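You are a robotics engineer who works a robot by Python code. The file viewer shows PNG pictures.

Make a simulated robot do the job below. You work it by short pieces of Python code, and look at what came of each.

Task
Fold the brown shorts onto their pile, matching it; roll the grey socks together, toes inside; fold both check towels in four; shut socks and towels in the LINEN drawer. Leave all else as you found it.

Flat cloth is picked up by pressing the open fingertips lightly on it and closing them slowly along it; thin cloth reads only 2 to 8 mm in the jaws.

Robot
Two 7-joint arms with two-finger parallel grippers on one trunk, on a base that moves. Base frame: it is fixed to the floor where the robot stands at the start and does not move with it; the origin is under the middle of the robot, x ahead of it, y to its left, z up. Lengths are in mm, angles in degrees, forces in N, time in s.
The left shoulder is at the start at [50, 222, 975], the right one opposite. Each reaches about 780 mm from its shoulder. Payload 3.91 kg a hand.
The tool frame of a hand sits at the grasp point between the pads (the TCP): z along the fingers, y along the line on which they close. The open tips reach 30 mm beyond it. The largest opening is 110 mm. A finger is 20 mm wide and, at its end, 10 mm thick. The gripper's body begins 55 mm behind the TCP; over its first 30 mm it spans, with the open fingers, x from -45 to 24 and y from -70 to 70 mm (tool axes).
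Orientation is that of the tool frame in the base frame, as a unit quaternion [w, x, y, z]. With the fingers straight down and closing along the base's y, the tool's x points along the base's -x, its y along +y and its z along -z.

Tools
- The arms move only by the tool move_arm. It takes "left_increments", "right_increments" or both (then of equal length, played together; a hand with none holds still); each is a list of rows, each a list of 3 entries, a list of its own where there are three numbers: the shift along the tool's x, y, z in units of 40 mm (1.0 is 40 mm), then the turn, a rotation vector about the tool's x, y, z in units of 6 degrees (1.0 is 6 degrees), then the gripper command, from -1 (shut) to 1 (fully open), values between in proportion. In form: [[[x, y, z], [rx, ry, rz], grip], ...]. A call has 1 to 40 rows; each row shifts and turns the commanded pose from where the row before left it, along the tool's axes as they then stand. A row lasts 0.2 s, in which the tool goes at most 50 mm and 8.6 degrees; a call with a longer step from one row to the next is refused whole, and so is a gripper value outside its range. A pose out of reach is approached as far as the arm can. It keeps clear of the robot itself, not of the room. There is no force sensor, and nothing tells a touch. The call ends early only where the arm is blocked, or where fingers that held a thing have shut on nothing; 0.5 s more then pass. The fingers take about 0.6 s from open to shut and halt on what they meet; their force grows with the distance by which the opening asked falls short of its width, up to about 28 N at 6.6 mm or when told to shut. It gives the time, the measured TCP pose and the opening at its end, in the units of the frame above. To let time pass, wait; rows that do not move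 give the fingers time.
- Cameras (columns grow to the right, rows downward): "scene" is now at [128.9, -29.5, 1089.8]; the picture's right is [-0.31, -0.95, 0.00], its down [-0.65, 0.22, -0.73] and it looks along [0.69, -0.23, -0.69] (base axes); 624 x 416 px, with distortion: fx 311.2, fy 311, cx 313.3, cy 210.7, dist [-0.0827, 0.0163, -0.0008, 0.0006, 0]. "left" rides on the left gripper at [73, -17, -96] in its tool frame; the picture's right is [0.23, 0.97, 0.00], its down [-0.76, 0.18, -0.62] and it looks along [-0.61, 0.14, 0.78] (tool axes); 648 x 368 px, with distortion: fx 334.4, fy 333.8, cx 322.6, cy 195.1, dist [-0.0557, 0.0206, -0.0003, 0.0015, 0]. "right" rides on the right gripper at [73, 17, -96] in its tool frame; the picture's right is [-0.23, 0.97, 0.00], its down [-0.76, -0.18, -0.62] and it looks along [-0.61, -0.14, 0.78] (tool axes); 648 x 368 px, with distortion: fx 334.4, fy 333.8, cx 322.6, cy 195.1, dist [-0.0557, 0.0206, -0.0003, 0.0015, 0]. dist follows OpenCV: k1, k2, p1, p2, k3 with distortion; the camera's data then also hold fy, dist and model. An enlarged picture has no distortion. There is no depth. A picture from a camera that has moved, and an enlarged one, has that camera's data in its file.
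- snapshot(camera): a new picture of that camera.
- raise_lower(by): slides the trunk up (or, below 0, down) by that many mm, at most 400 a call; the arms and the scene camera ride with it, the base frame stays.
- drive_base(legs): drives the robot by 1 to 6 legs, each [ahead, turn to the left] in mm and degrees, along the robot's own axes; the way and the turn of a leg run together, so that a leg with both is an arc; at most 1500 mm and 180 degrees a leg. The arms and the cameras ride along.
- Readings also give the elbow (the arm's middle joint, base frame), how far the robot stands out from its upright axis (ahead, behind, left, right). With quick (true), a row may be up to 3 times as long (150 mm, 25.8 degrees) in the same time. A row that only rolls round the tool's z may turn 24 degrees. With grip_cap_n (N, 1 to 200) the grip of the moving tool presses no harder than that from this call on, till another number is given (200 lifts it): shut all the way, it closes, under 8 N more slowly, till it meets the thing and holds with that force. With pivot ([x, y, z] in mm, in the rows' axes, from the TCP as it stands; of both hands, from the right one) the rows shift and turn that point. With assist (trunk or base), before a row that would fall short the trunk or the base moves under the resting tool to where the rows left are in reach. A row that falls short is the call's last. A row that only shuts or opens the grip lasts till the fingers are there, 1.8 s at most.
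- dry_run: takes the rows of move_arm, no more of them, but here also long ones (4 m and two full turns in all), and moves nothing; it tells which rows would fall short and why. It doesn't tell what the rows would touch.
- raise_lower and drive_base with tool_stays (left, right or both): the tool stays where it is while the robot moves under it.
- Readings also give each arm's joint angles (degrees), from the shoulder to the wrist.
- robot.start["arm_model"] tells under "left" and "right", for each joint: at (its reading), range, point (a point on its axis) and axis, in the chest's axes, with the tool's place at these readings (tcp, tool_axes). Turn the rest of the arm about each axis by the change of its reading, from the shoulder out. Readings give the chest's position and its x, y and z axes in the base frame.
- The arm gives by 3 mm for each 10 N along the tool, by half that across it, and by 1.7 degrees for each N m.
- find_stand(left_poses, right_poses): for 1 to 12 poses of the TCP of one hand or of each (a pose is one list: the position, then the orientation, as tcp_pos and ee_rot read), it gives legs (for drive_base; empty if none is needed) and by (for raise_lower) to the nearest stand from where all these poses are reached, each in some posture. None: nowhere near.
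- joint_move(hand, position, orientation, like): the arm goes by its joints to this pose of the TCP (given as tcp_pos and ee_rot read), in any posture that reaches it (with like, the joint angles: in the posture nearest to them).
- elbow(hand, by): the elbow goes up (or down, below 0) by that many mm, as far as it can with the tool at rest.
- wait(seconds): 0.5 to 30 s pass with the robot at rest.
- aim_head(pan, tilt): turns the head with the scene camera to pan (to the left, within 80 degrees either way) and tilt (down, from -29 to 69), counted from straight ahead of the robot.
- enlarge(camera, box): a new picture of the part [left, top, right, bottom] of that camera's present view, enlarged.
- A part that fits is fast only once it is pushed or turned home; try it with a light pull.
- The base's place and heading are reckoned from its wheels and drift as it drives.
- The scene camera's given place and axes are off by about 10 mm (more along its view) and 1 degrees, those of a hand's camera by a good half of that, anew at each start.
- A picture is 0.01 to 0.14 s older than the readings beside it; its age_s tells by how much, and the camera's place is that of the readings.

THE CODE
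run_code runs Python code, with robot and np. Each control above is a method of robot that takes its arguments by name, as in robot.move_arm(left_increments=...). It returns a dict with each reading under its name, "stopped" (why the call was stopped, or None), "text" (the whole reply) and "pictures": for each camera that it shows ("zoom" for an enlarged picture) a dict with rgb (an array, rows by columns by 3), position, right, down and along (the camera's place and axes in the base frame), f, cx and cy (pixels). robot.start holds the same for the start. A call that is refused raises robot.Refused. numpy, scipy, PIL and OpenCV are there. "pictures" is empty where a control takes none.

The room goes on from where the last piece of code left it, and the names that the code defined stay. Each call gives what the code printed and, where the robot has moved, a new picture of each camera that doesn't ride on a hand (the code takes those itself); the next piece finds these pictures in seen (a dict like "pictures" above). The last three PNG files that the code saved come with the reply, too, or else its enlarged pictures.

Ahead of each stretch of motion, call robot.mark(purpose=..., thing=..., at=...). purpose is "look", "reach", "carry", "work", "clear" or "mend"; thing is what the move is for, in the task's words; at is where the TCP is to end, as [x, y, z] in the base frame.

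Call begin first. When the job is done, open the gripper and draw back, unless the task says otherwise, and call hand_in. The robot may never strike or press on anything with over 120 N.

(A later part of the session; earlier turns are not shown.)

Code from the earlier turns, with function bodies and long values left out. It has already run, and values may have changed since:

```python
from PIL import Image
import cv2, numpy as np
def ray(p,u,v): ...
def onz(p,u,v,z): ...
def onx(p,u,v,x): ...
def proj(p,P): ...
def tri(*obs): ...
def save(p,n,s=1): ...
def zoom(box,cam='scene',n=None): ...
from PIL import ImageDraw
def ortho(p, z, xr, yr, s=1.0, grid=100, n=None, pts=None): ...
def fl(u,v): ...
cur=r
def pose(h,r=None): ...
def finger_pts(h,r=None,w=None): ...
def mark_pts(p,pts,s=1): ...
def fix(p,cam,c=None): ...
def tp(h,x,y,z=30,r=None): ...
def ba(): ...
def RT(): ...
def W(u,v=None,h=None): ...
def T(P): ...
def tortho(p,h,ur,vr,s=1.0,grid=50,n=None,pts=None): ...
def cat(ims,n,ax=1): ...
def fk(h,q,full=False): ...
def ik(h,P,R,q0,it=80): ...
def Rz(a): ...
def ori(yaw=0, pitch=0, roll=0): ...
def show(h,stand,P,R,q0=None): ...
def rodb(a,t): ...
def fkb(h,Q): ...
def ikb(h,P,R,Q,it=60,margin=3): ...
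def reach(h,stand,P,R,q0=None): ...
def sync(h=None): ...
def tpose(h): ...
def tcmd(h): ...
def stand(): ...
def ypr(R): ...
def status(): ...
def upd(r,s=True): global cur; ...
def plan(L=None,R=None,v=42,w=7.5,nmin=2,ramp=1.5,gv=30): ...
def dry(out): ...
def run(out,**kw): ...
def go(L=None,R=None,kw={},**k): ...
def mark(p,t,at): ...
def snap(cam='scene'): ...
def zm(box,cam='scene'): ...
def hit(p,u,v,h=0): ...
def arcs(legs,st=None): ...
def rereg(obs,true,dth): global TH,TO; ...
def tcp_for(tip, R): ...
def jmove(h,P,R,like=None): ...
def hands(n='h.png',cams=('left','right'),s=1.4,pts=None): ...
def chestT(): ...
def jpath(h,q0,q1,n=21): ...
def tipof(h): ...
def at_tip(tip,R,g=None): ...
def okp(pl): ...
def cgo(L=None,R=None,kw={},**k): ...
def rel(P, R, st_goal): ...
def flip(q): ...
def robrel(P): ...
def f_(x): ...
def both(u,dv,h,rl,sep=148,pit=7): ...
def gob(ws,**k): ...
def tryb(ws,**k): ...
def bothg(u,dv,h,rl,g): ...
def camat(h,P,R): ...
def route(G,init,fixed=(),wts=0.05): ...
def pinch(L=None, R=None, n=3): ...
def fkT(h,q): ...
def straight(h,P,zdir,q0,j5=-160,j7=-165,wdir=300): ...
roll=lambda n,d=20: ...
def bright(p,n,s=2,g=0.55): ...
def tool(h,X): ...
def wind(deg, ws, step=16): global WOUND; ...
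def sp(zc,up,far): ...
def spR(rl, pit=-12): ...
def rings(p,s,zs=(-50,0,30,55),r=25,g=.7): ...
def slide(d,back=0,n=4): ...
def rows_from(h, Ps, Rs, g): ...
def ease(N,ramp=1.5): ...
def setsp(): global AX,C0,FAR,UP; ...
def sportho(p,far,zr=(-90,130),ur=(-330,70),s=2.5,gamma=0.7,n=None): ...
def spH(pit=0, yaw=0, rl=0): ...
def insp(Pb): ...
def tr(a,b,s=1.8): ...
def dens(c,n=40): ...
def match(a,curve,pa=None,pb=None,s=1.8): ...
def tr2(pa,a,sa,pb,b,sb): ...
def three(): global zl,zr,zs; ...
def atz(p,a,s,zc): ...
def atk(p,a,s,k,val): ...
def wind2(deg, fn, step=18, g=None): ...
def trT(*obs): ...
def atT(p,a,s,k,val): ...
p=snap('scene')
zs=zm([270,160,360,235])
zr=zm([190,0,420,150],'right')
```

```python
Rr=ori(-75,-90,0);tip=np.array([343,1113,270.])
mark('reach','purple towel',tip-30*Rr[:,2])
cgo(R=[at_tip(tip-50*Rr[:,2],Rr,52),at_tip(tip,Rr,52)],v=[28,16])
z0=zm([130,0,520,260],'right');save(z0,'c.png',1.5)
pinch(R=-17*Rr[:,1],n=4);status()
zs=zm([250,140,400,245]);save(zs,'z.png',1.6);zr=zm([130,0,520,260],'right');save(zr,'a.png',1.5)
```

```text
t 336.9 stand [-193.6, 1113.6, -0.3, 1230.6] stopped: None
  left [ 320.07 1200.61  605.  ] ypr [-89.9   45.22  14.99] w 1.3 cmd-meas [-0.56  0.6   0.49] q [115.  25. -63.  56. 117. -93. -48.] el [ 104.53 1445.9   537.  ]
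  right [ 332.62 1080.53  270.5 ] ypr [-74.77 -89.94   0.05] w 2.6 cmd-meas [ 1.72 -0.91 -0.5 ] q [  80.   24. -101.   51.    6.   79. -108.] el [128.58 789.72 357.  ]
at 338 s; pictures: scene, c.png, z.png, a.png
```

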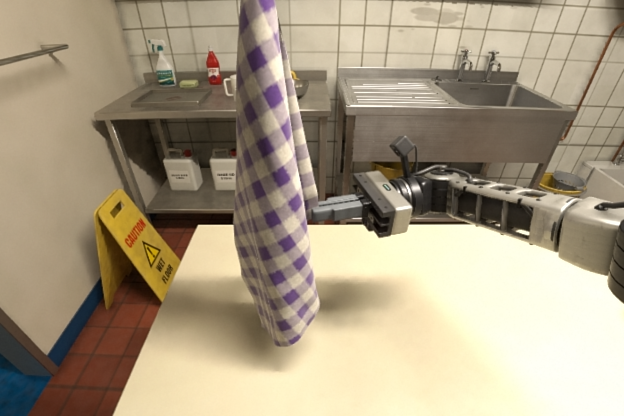

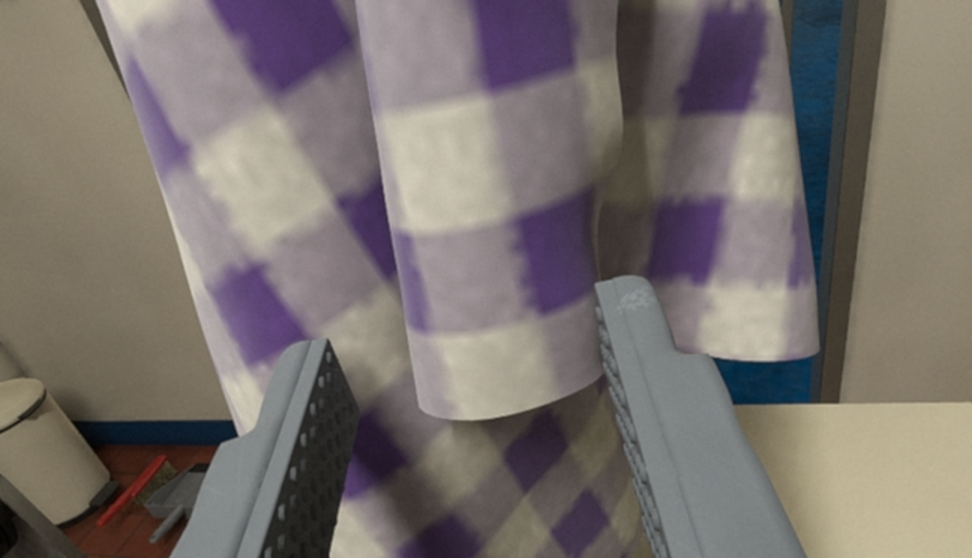

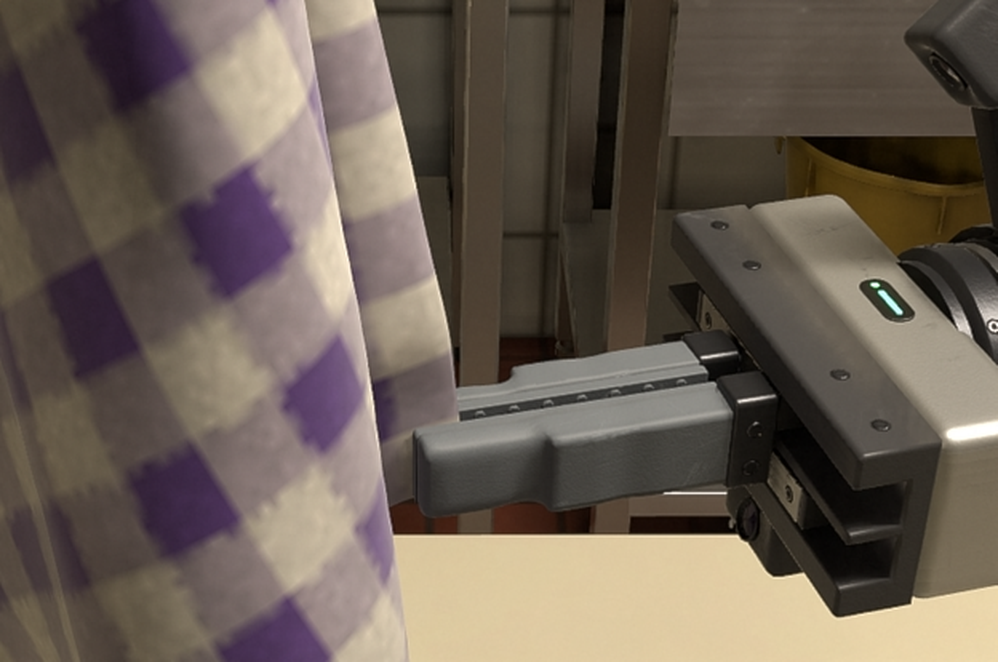

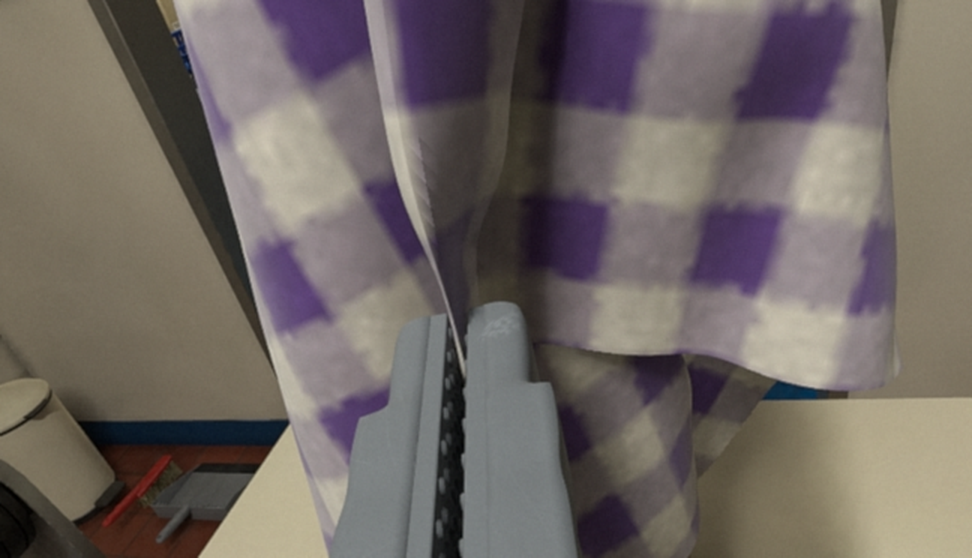

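```python
print(tipof('left'),tipof('right'),np.linalg.norm(tipof('left')-tipof('right')))
Ls=[(325,1182,583),(322,1185,565),(318,1187,535),(315,1188,505)]
an=[32,52,70,83.5];dd=[318,316,316,318]
Rs_=[np.array(l)+[14*(1-a/83.5),-d*np.sin(np.radians(a)),-d*np.cos(np.radians(a))] for l,a,d in zip(Ls,an,dd)]
print(np.round(Rs_))
L=[at_tip(l,ori(-90,p_,r_),0) for l,p_,r_ in zip(Ls,(42,38,33,28),(16,18,20,22))]
R=[at_tip(r,ori(y_,p_,r_),0) for r,y_,p_,r_ in zip(Rs_,(-80,-85,-90,-90),(-72,-52,-33,-18),(4,10,17,22))]
pl=plan(L=L,R=R,v=30,w=6)
if okp(pl):
    mark('work','purple towel',R[-1][0]);run(pl);status()
    r=robot.aim_head(pan=-10,tilt=30);upd(r,False)
    p=snap('scene');save(p,'s.png',2);hands('h.png')
```

```text
[ 325.58 1179.32  584.59] [ 324.75 1109.47  270.47] 321.79288895034904
[[ 334. 1013.  313.]
 [ 327.  936.  370.]
 [ 320.  890.  427.]
 [ 315.  872.  469.]]
t 343.5 stand [-193.6, 1113.6, -0.3, 1230.2] stopped: None
  left [ 306.18 1201.55  529.1 ] ypr [-90.12  28.26  21.57] w 1.3 cmd-meas [-1.11  0.53  0.46] q [114.  32. -71.  79. 106. -88. -40.] el [  95.71 1477.84  521.  ]
  right [303.54 862.99 495.  ] ypr [-89.87 -18.23  21.61] w 2.6 cmd-meas [ 0.78 -0.22  0.46] q [ 145.   47. -124.   82.  -51.   77.  -65.] el [-13.39 686.84 579.  ]
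at 345 s; pictures: scene, s.png, h.png
```

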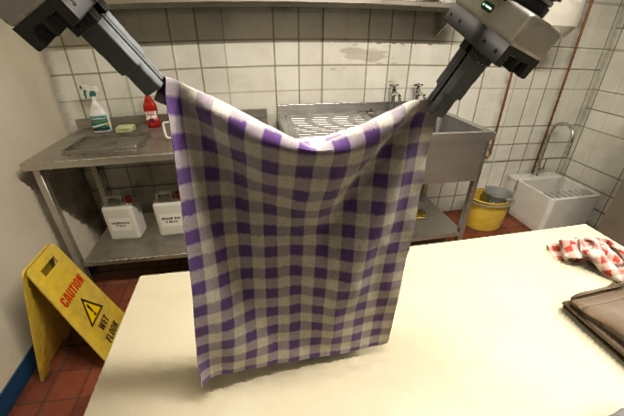

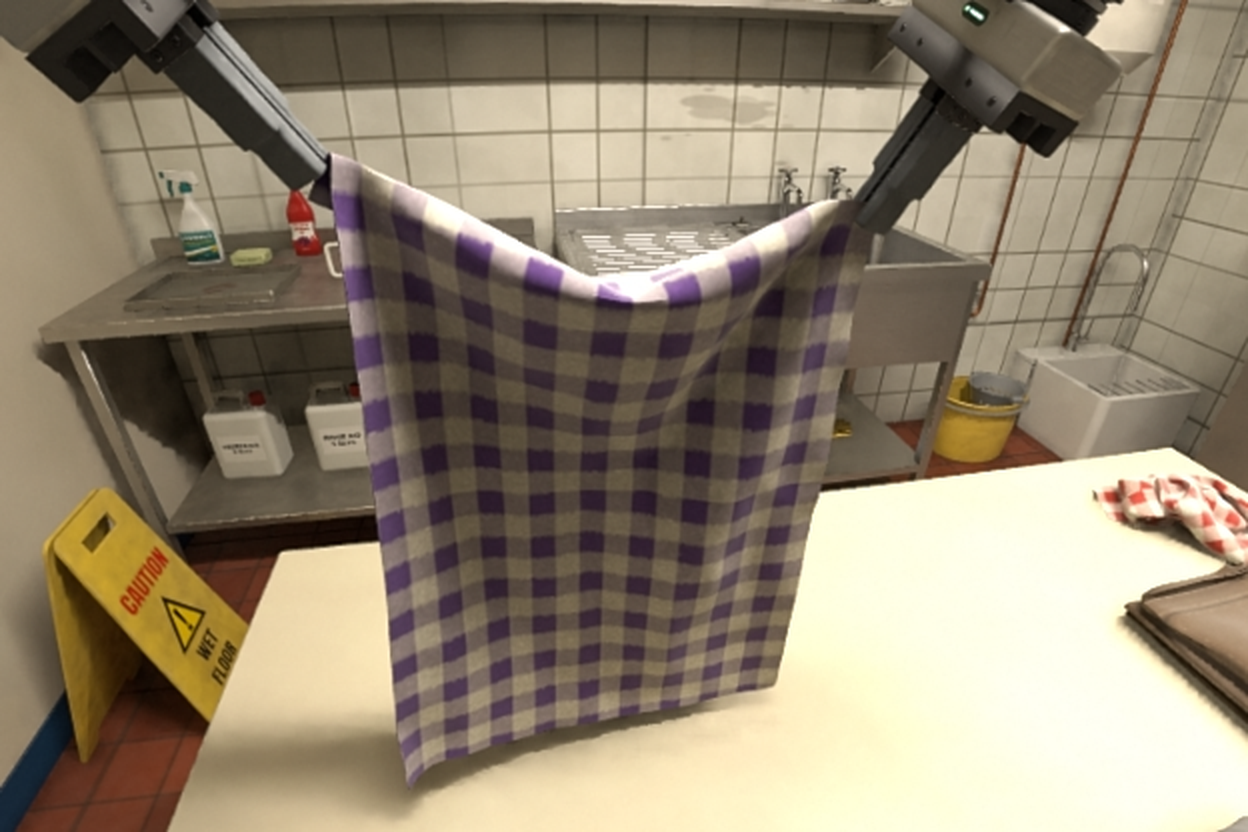

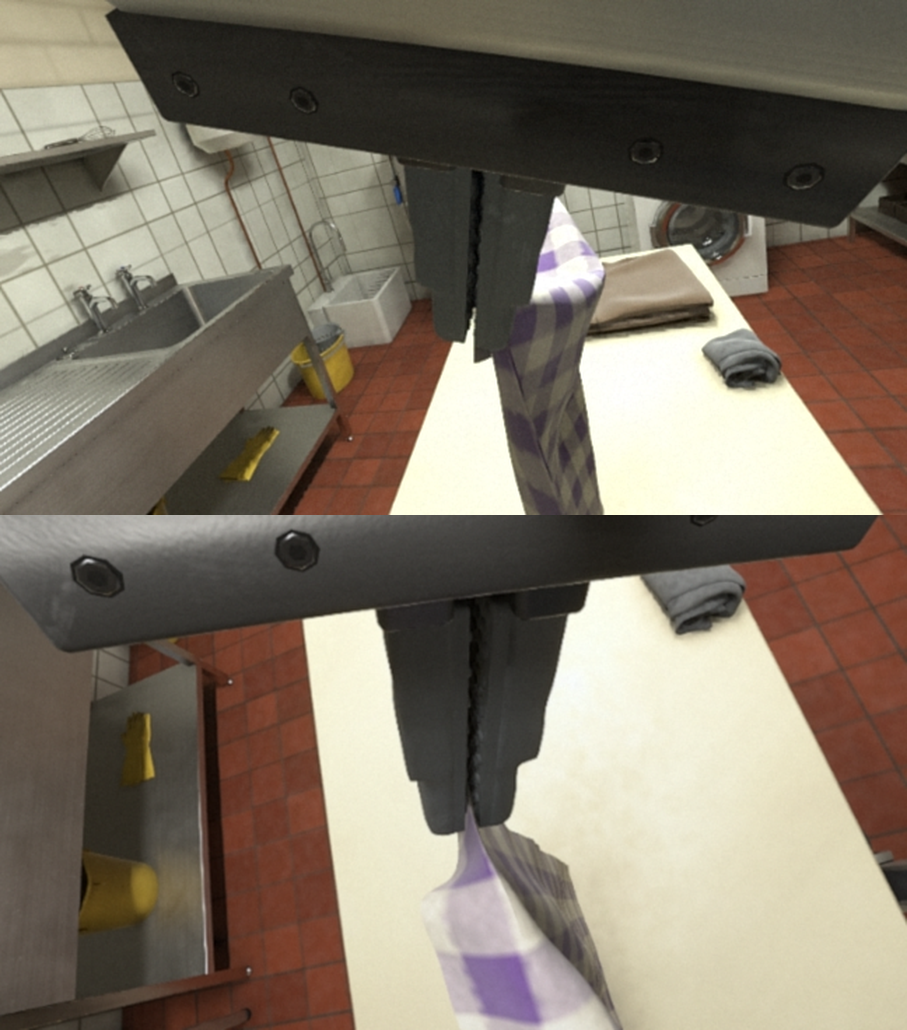

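```python
for nm,a in dict(BL=(410,785),BR=(777,683),mid=(640,302),TL=(333,155),TR=(850,200)).items(): print(nm,[atT(p,a,2,0,k) for k in(285,315,345)])
z1=zm([140,55,240,135]);z2=zm([370,70,470,150]);z3=zm([240,95,400,175])
cat([z1['rgb'],z2['rgb']],'z.png',1);save(z3,'a.png',1.6)
zr=zm([200,0,440,200],'right');save(zr,'b.png',1.5)
```

```text
BL [array([ 285., 1221.,    5.]), array([ 315., 1234.,  -46.]), array([ 345., 1246.,  -96.])]
BR [array([285., 888.,  71.]), array([315., 870.,  27.]), array([345., 852., -17.])]
mid [array([ 285., 1020.,  435.]), array([ 315., 1013.,  424.]), array([ 345., 1007.,  413.])]
TL [array([ 285., 1167.,  517.]), array([ 315., 1175.,  514.]), array([ 345., 1182.,  511.])]
TR [array([285., 901., 488.]), array([315., 884., 482.]), array([345., 867., 476.])]
at 345 s; pictures: z.png, a.png, b.png
```

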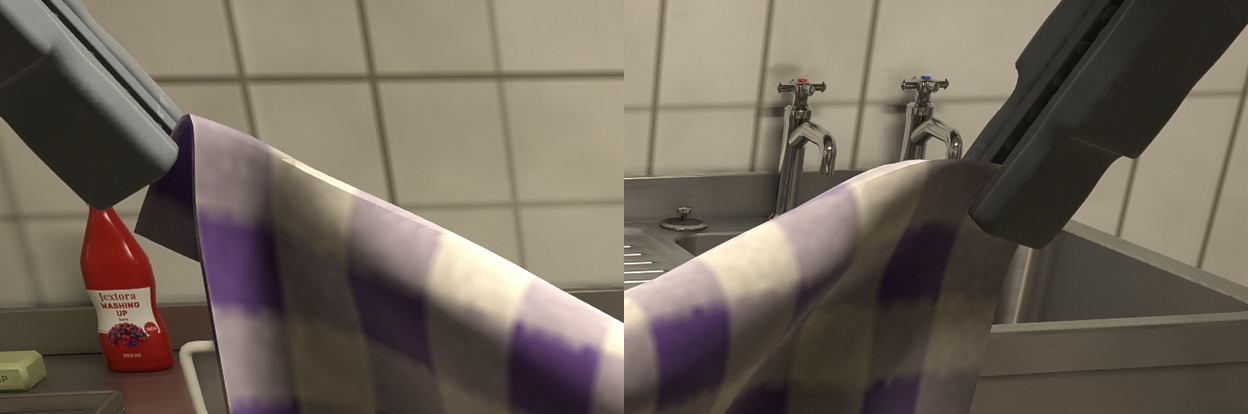

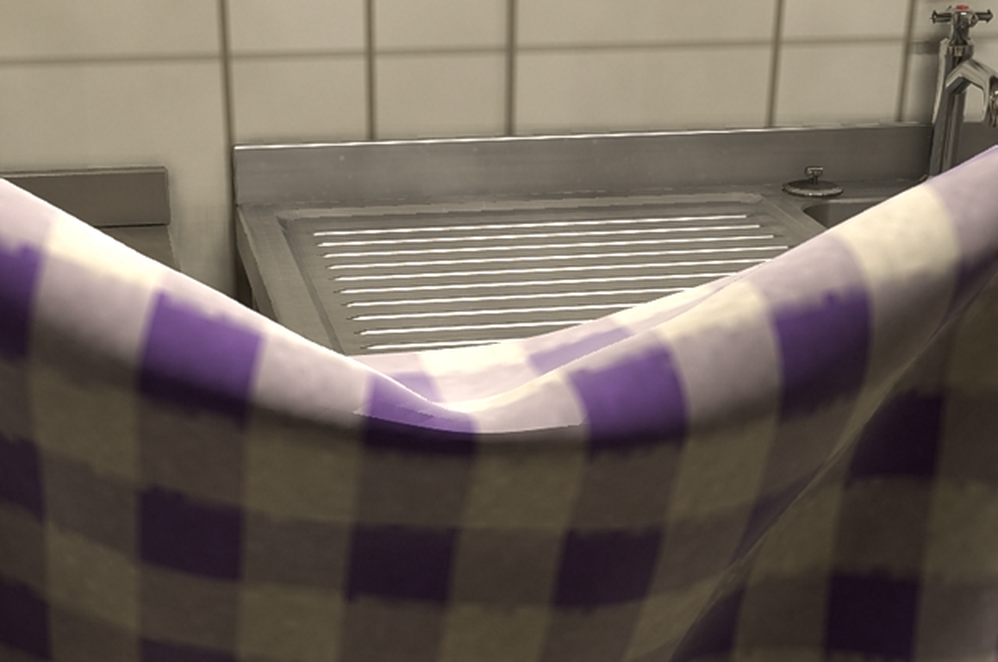

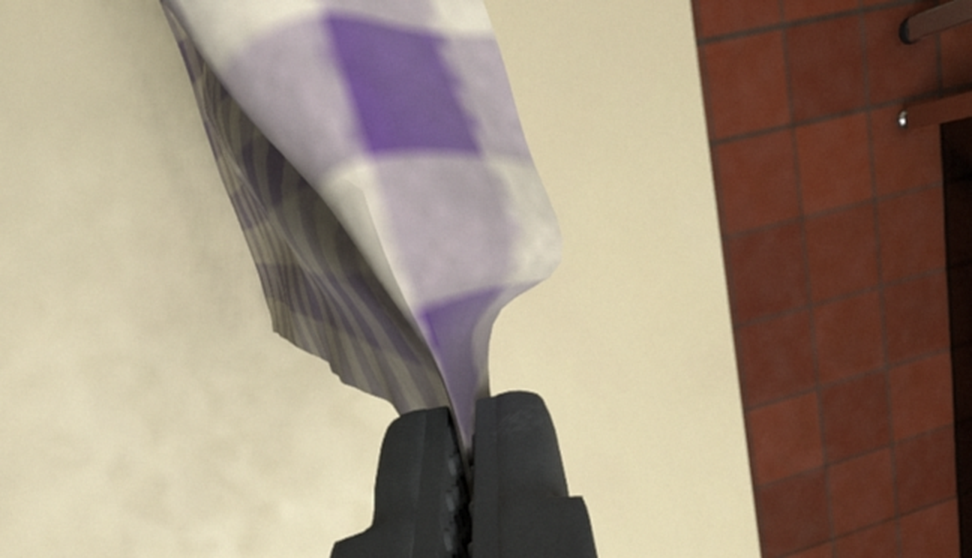

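```python
p=snap('scene');zr=zm([200,0,440,200],'right');zl=snap('left')
zs=zm([150,60,480,400]);save(zs,'z.png',2.2);save(zr,'b.png',1.2)
def vortho(p,u0,vr,hr,s=2,n=None):
    vs=np.arange(vr[1],vr[0],-1/s);hs=np.arange(hr[1],hr[0],-1/s);H_,V=np.meshgrid(hs,vs,indexing='ij')
    uv=proj(p,W(np.stack([np.full(V.size,u0),V.ravel(),H_.ravel()],1))).astype(np.float32)
    im=Image.fromarray(cv2.remap(p['rgb'],uv[:,0].reshape(V.shape),uv[:,1].reshape(V.shape),cv2.INTER_CUBIC));d=ImageDraw.Draw(im,'RGBA')
    for y in range(int(np.ceil(hr[0]/50))*50,hr[1],50): d.line([(0,(hr[1]-y)*s),(im.width,(hr[1]-y)*s)],fill=(0,255,0,70));d.text((2,(hr[1]-y)*s-11),str(y),fill=(0,0,255,255))
    for x in range(int(np.ceil(vr[0]/50))*50,vr[1],50): d.line([((vr[1]-x)*s,0),((vr[1]-x)*s,im.height)],fill=(0,255,0,70));d.text(((vr[1]-x)*s+2,2),str(x),fill=(0,0,255,255))
    if n: im.save(n)
    return im
vortho(p,305,(820,1280),(-50,560),1.7,'o.png')
```

```text
at 345 s; pictures: z.png, b.png, o.png
```

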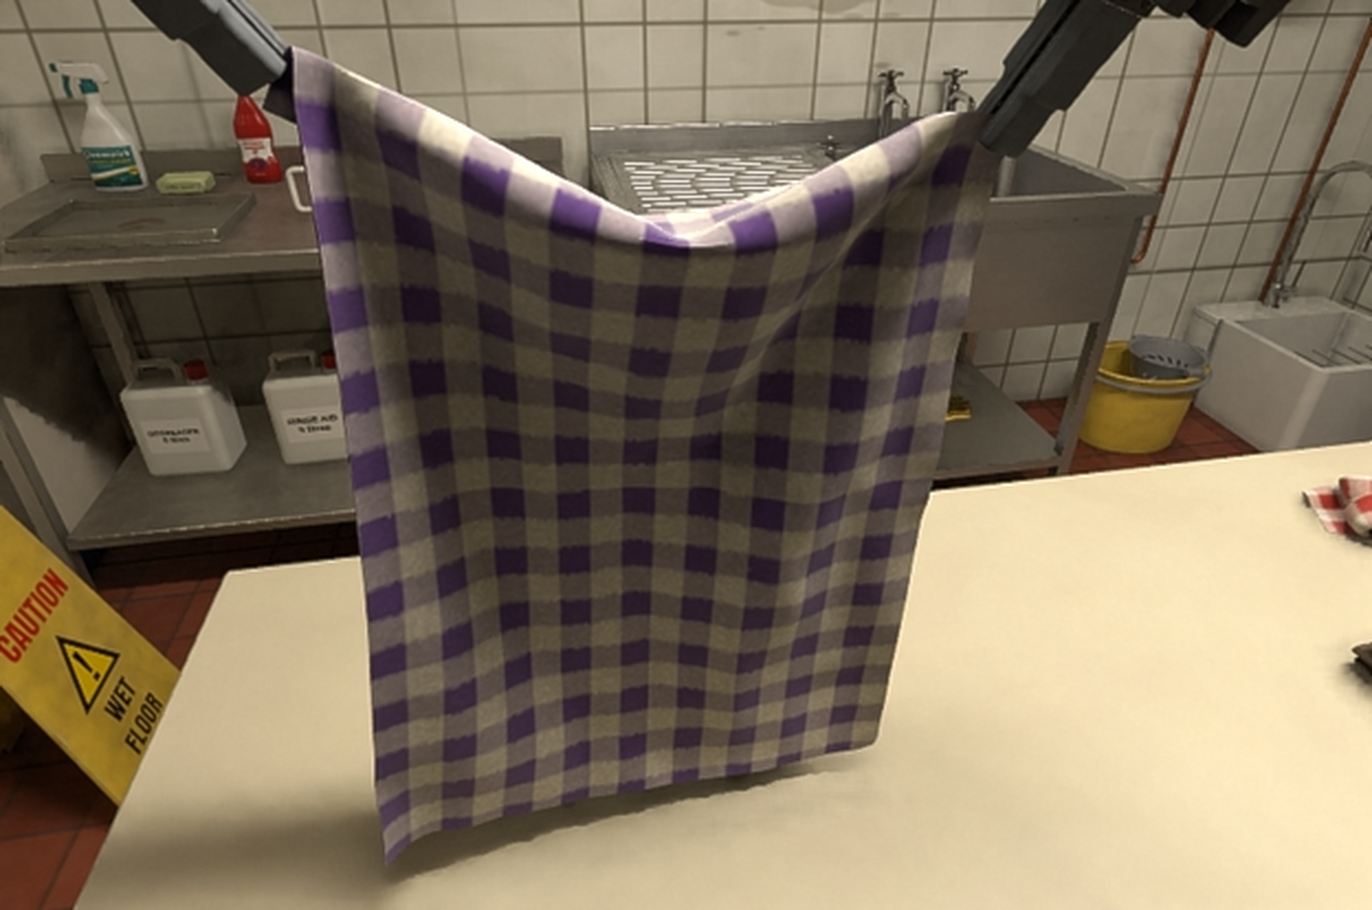

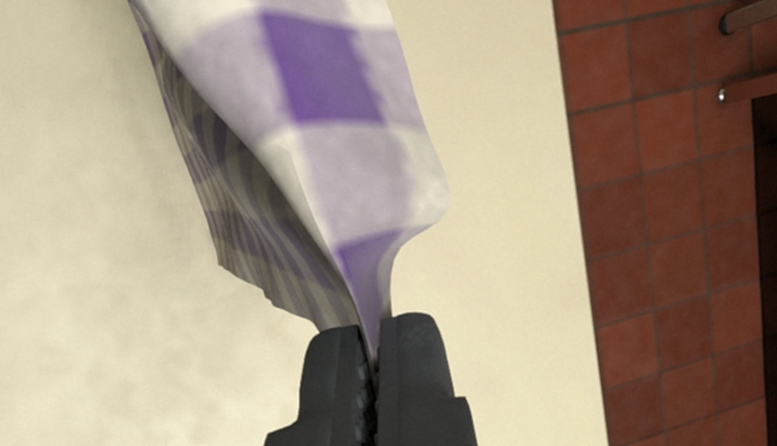

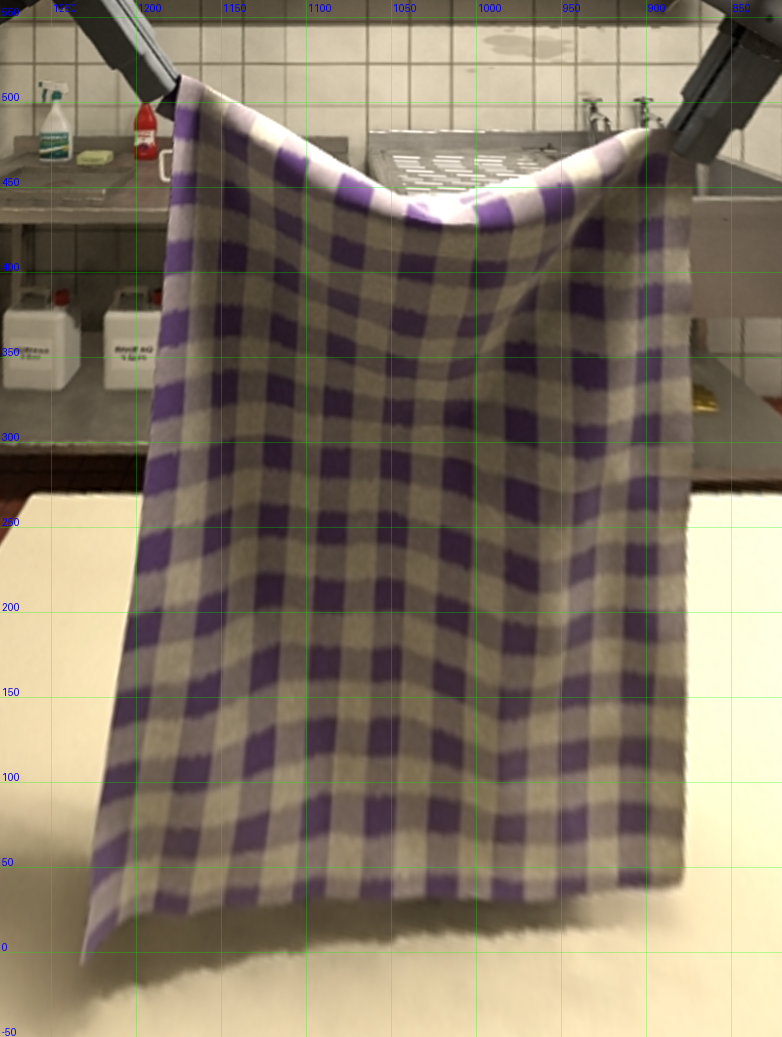

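```python
def two(pts,vL,vR,pL=24,pR=-16,g=0,dhR=0,duR=0):
    # pts: (u,h,roll) of the finger tips
    return dict(L=[at_tip((u,vL,h),ori(-90,pL,r_),g) for u,h,r_ in pts],R=[at_tip((u+duR,vR,h+dhR),ori(-90,pR,r_),g) for u,h,r_ in pts])
pts=[(375,505,24),(425,490,25),(412,455,25),(345,395,22),(250,305,18),(165,222,14)]
pl=plan(**two(pts,1190,855,dhR=-5),v=[20,16,14,24,28,28])
if okp(pl):
    mark('work','purple towel',(165,1020,250));run(pl);status()
    p=snap('scene');tortho(p,0,(50,600),(750,1300),1.8,50,n='o.png');hands('h.png')
```

```text
t 350.3 stand [-193.6, 1113.6, -0.2, 1229.9] stopped: None
  left [ 158.34 1201.47  249.1 ] ypr [-89.82  24.05  13.98] w 1.3 cmd-meas [ 0.03  0.73 -0.51] q [ 89.  52. -87. 134.  81. -66.  -9.] el [  56.27 1561.15  407.  ]
  right [156.41 847.69 244.6 ] ypr [-89.9  -15.81  14.15] w 2.6 cmd-meas [ 1.61 -0.96  0.38] q [ 128.   83. -127.  132.  -85.   67.  -46.] el [-100.34  599.99  431.1 ]
at 351 s; pictures: scene, o.png, h.png
```

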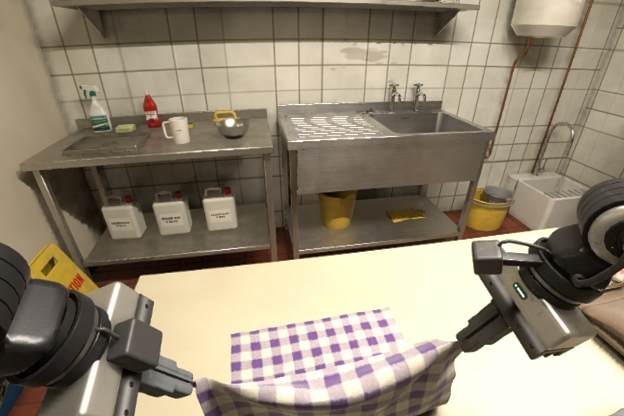

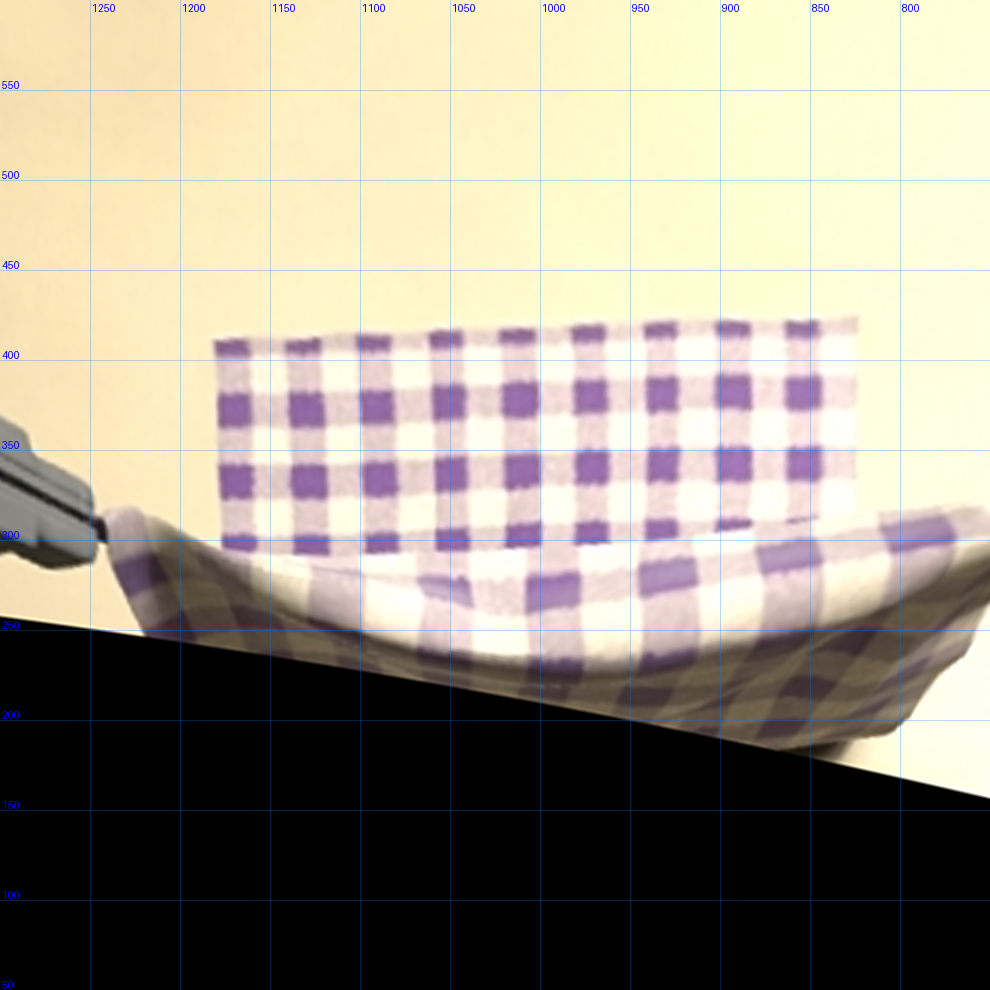

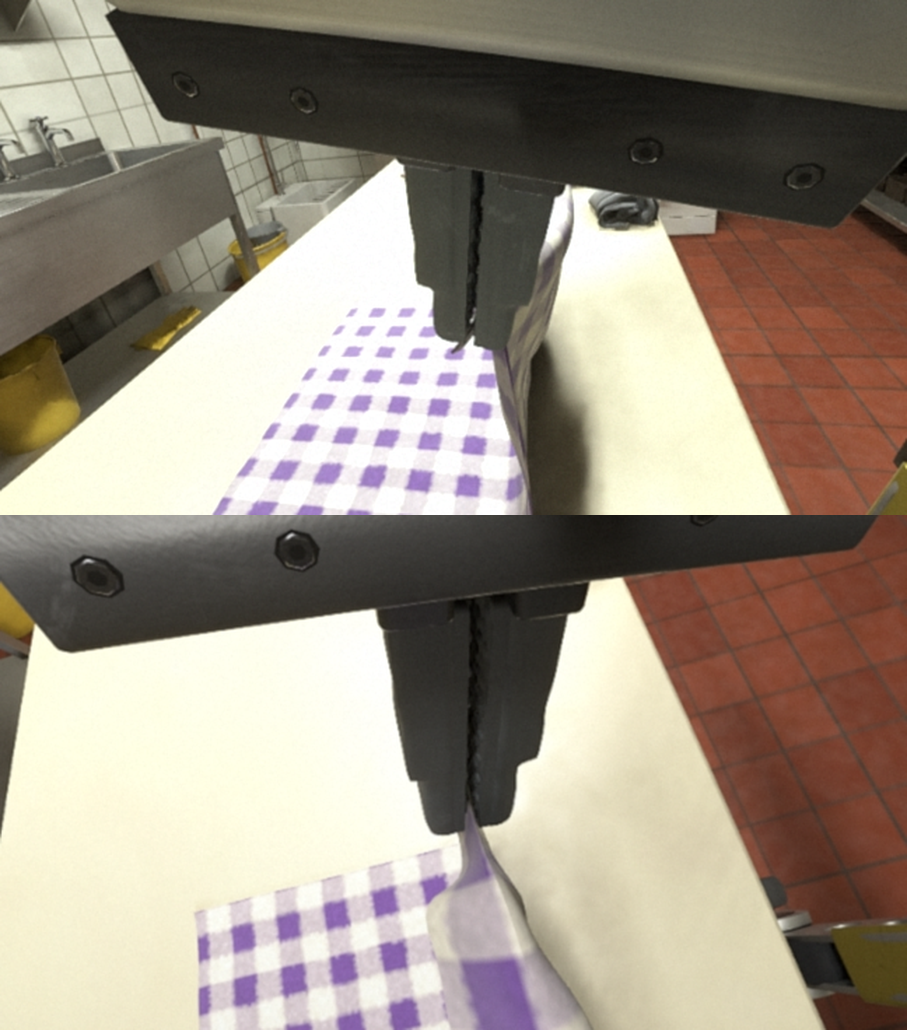

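```python
def two2(pl_,pr_,pL=24,pR=-16,yw=-88,g=0):
    return dict(L=[at_tip(q[:3],ori(yw,pL,q[3]),g) for q in pl_],R=[at_tip(q[:3],ori(yw,pR,q[3]),g) for q in pr_])
pts=[(215,208,16),(295,168,19),(360,108,22),(392,60,24)]
Lp=[(u,1190-3*i/3,h,r_) for i,(u,h,r_) in enumerate(pts)];Rp_=[(u+4+8*i/3,850-7*i/3,h-3,r_) for i,(u,h,r_) in enumerate(pts)]
pl=plan(**two2(Lp,Rp_),v=[24,26,24,18])
if okp(pl):
    mark('work','purple towel',(392,1015,85));run(pl);status()
    r=robot.aim_head(pan=-10,tilt=48);upd(r,False)
    zs=zm([150,110,480,330]);save(zs,'z.png',2);ps=hands('h.png')
```

```text
t 354.3 stand [-193.7, 1113.6, -0.3, 1230.0] stopped: None
  left [ 379.58 1198.05   85.  ] ypr [-87.72  24.19  23.86] w 1.3 cmd-meas [0.86 0.76 0.04] q [ 72.  30. -94.  77.  74. -41. -42.] el [ 111.44 1469.5   326.  ]
  right [391.42 836.09  83.2 ] ypr [-87.62 -16.07  23.95] w 2.6 cmd-meas [ 1.15 -1.76  0.14] q [  86.   44. -116.   69.  -70.   35.  -81.] el [ 77.04 698.1  384.  ]
at 356 s; pictures: scene, z.png, h.png
```

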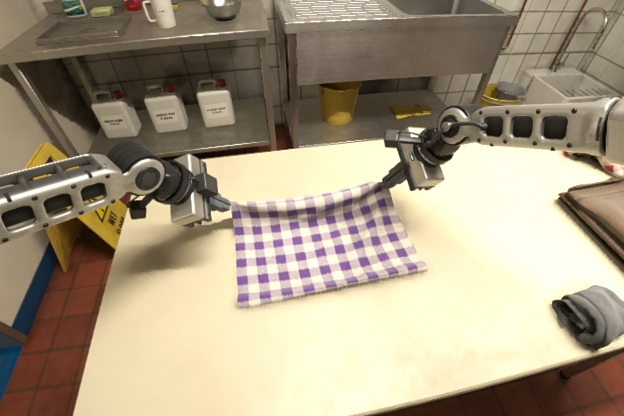

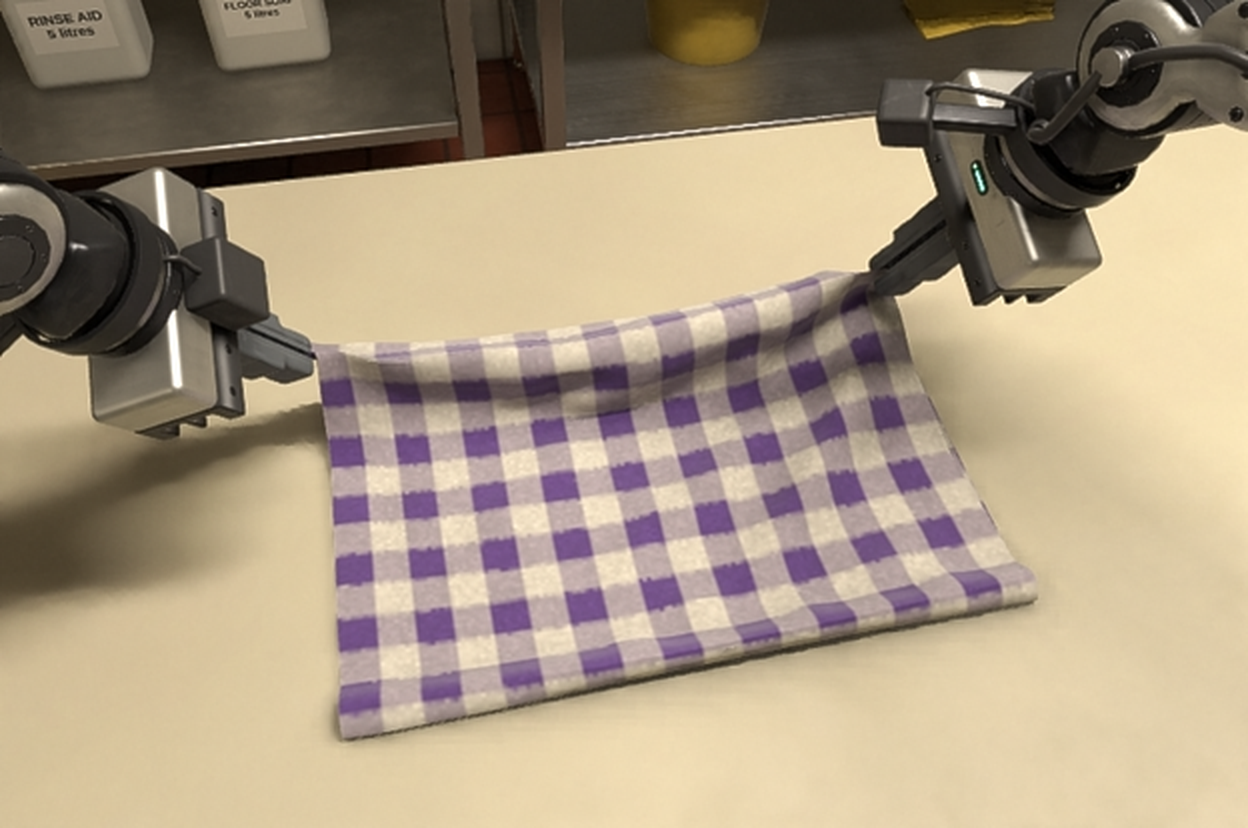

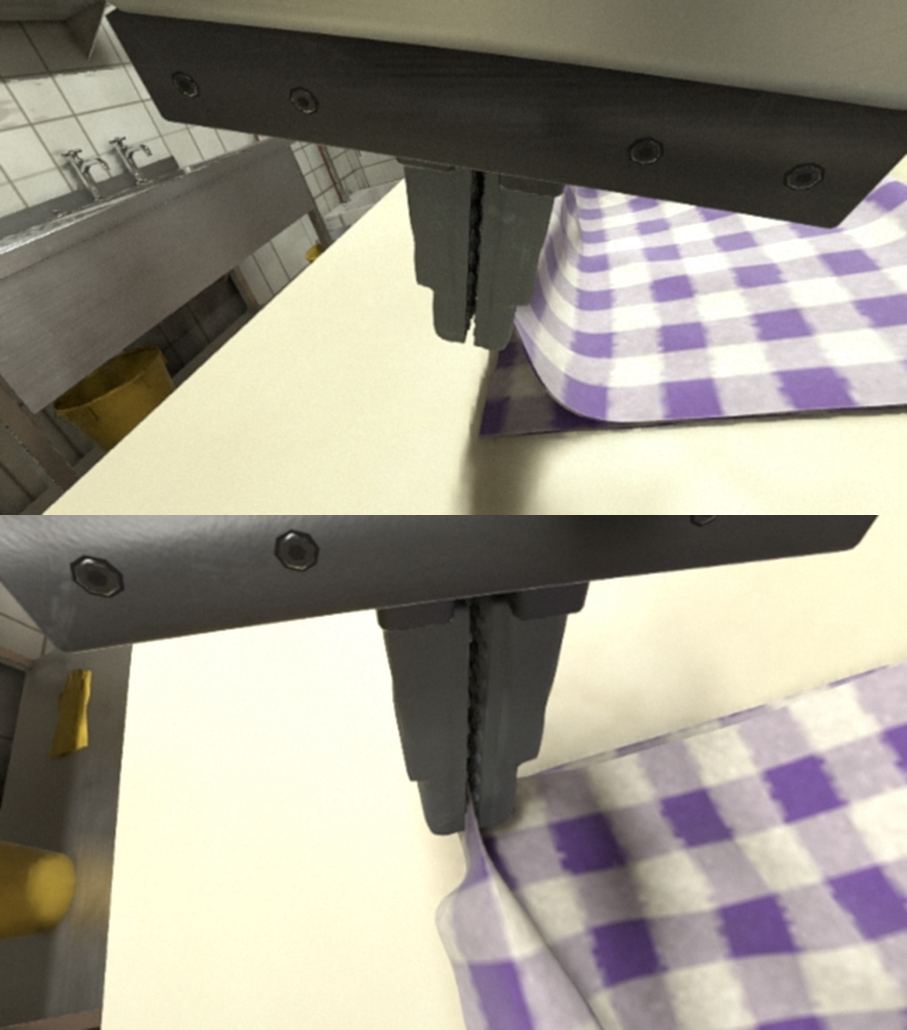

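```python
tortho(zs,3,(130,460),(790,1220),2.6,50,n='o.png')
zl=zm([200,30,420,170],'left');save(zl,'b.png',1.6);zr=zm([220,0,440,200],'right');save(zr,'a.png',1.6)
```

```text
at 356 s; pictures: o.png, b.png, a.png
```

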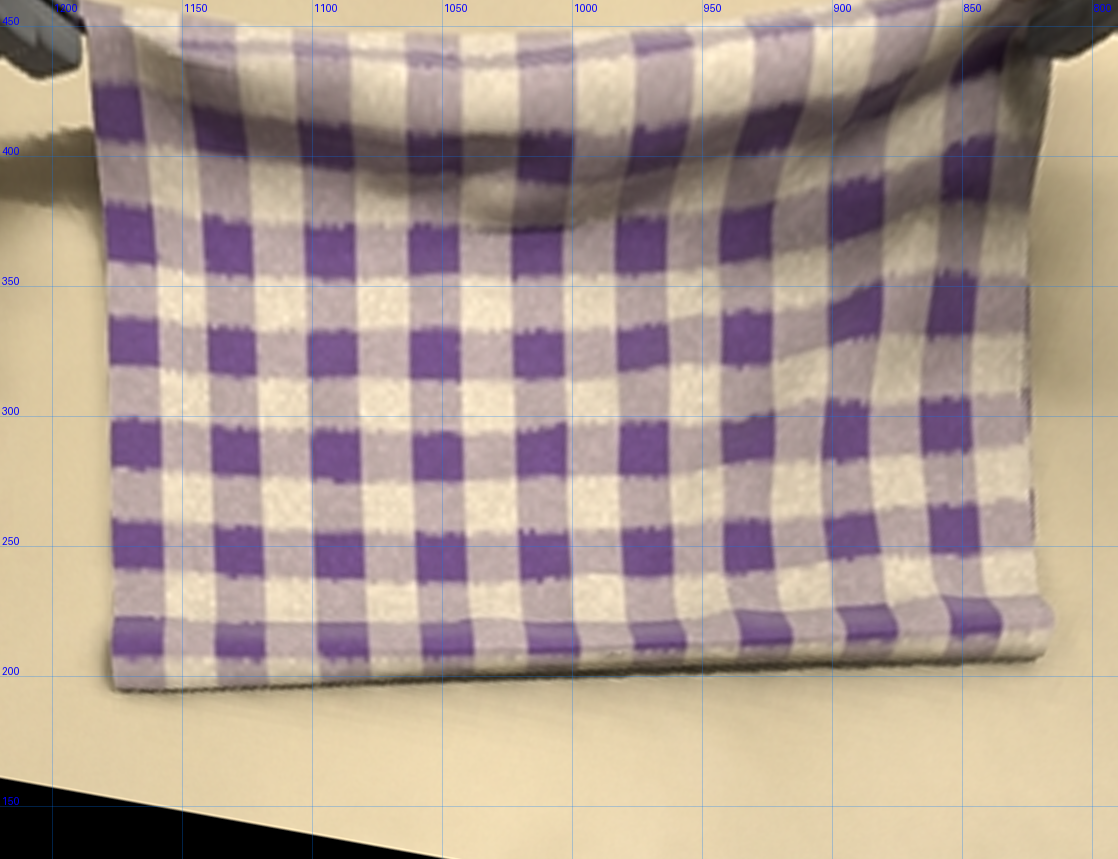

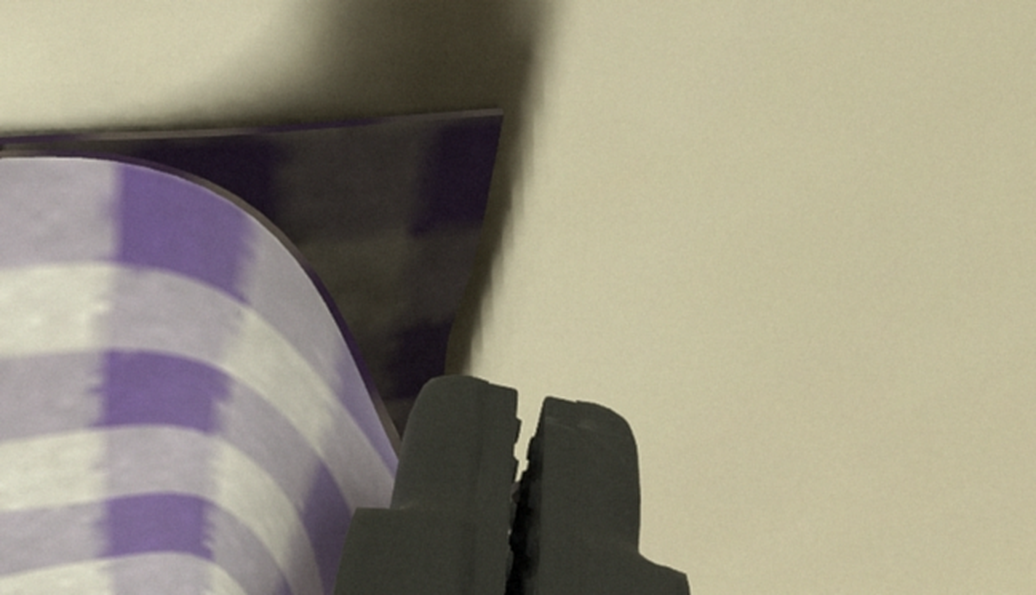

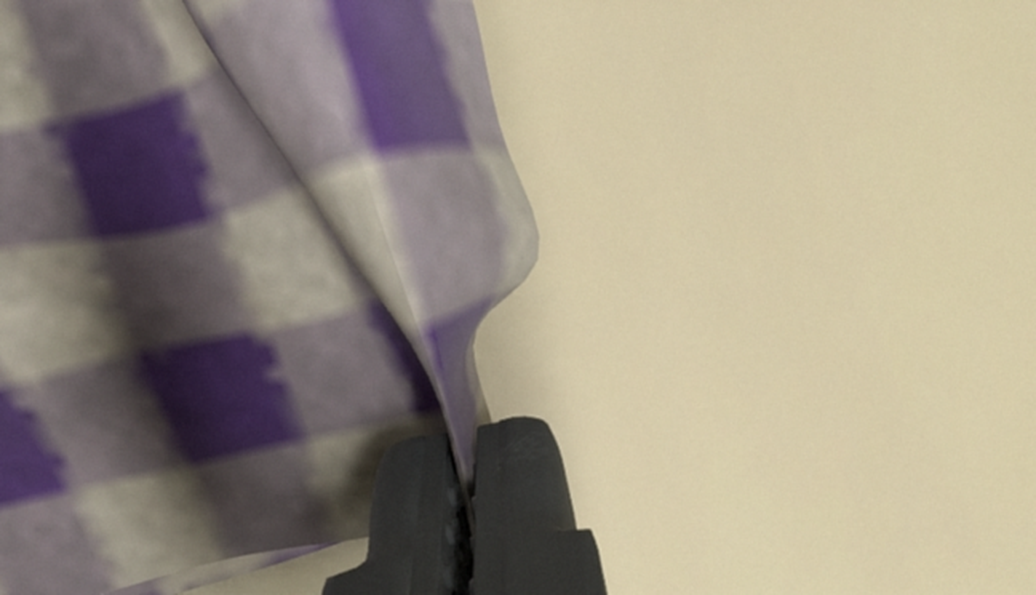

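```python
pts=[(305,150,21),(210,240,16),(158,216,15),(205,178,19),(290,98,28),(356,34,34)]
fr=[.7,.2,0,.2,.65,1]
Lp=[(u,1186+2*f_,h,r_) for f_,(u,h,r_) in zip(fr,pts)];Rp_=[(u+11,840+1*f_,h-3,r_) for f_,(u,h,r_) in zip(fr,pts)]
pl=plan(**two2(Lp,Rp_),v=[28,28,16,20,26,18])
if okp(pl):
    mark('mend','purple towel',(356,1015,60));run(pl);status()
    zs=zm([150,130,480,350]);tortho(zs,3,(130,460),(790,1220),2.6,50,n='o.png');ps=hands('h.png')
```

```text
t 361.4 stand [-193.7, 1113.6, -0.3, 1230.7] stopped: None
  left [ 339.33 1198.09   55.6 ] ypr [-87.98  24.13  34.  ] w 1.3 cmd-meas [0.93 1.57 1.12] q [ 66.  36. -97.  90.  43. -34. -18.] el [  88.75 1493.85  306.  ]
  right [350.12 833.5   54.8 ] ypr [-87.59 -15.75  33.96] w 2.6 cmd-meas [ 1.05 -1.33  0.11] q [  84.   52. -122.   84.  -99.   16.  -57.] el [ 45.88 668.08 379.  ]
at 362 s; pictures: scene, o.png, h.png
```

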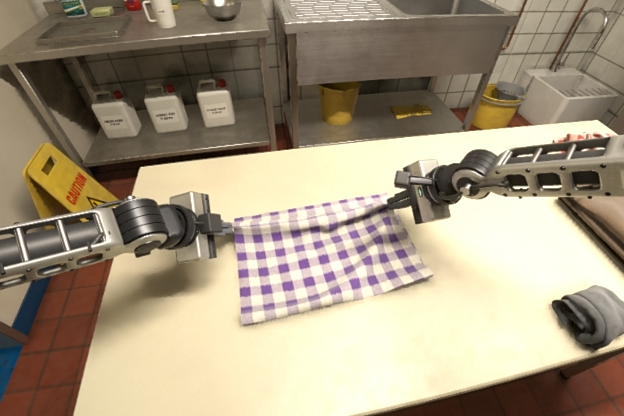

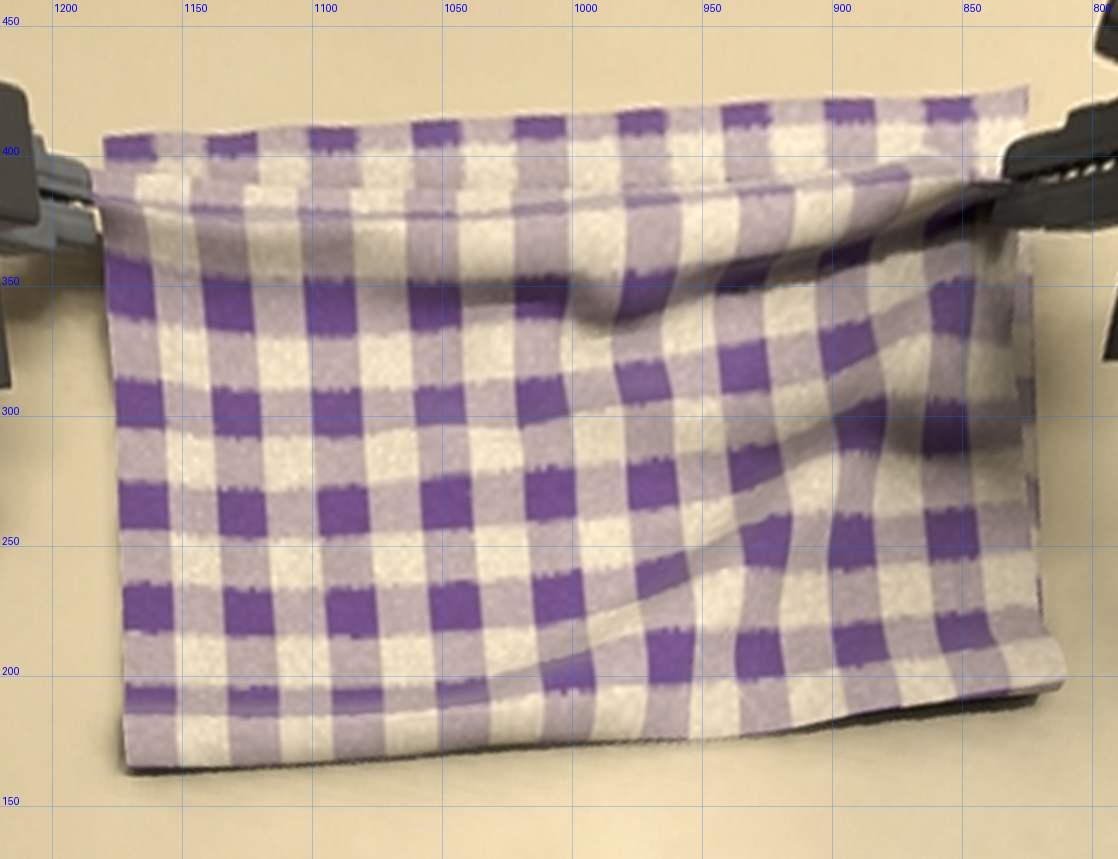

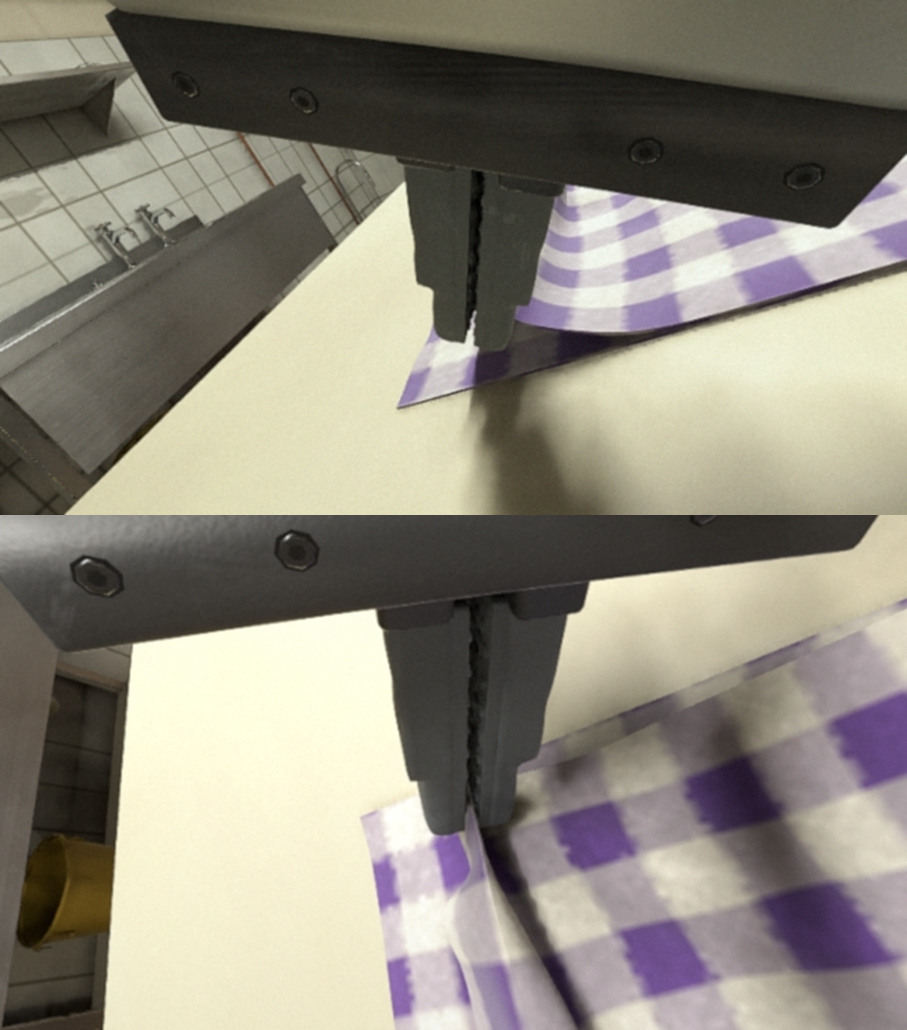

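```python
zr=zm([230,0,470,200],'right');save(zr,'a.png',1.7);zl=zm([250,60,450,220],'left');save(zl,'b.png',1.5)
zs=zm([220,180,420,260]);save(zs,'z.png',2.2)
```

```text
at 362 s; pictures: a.png, b.png, z.png
```

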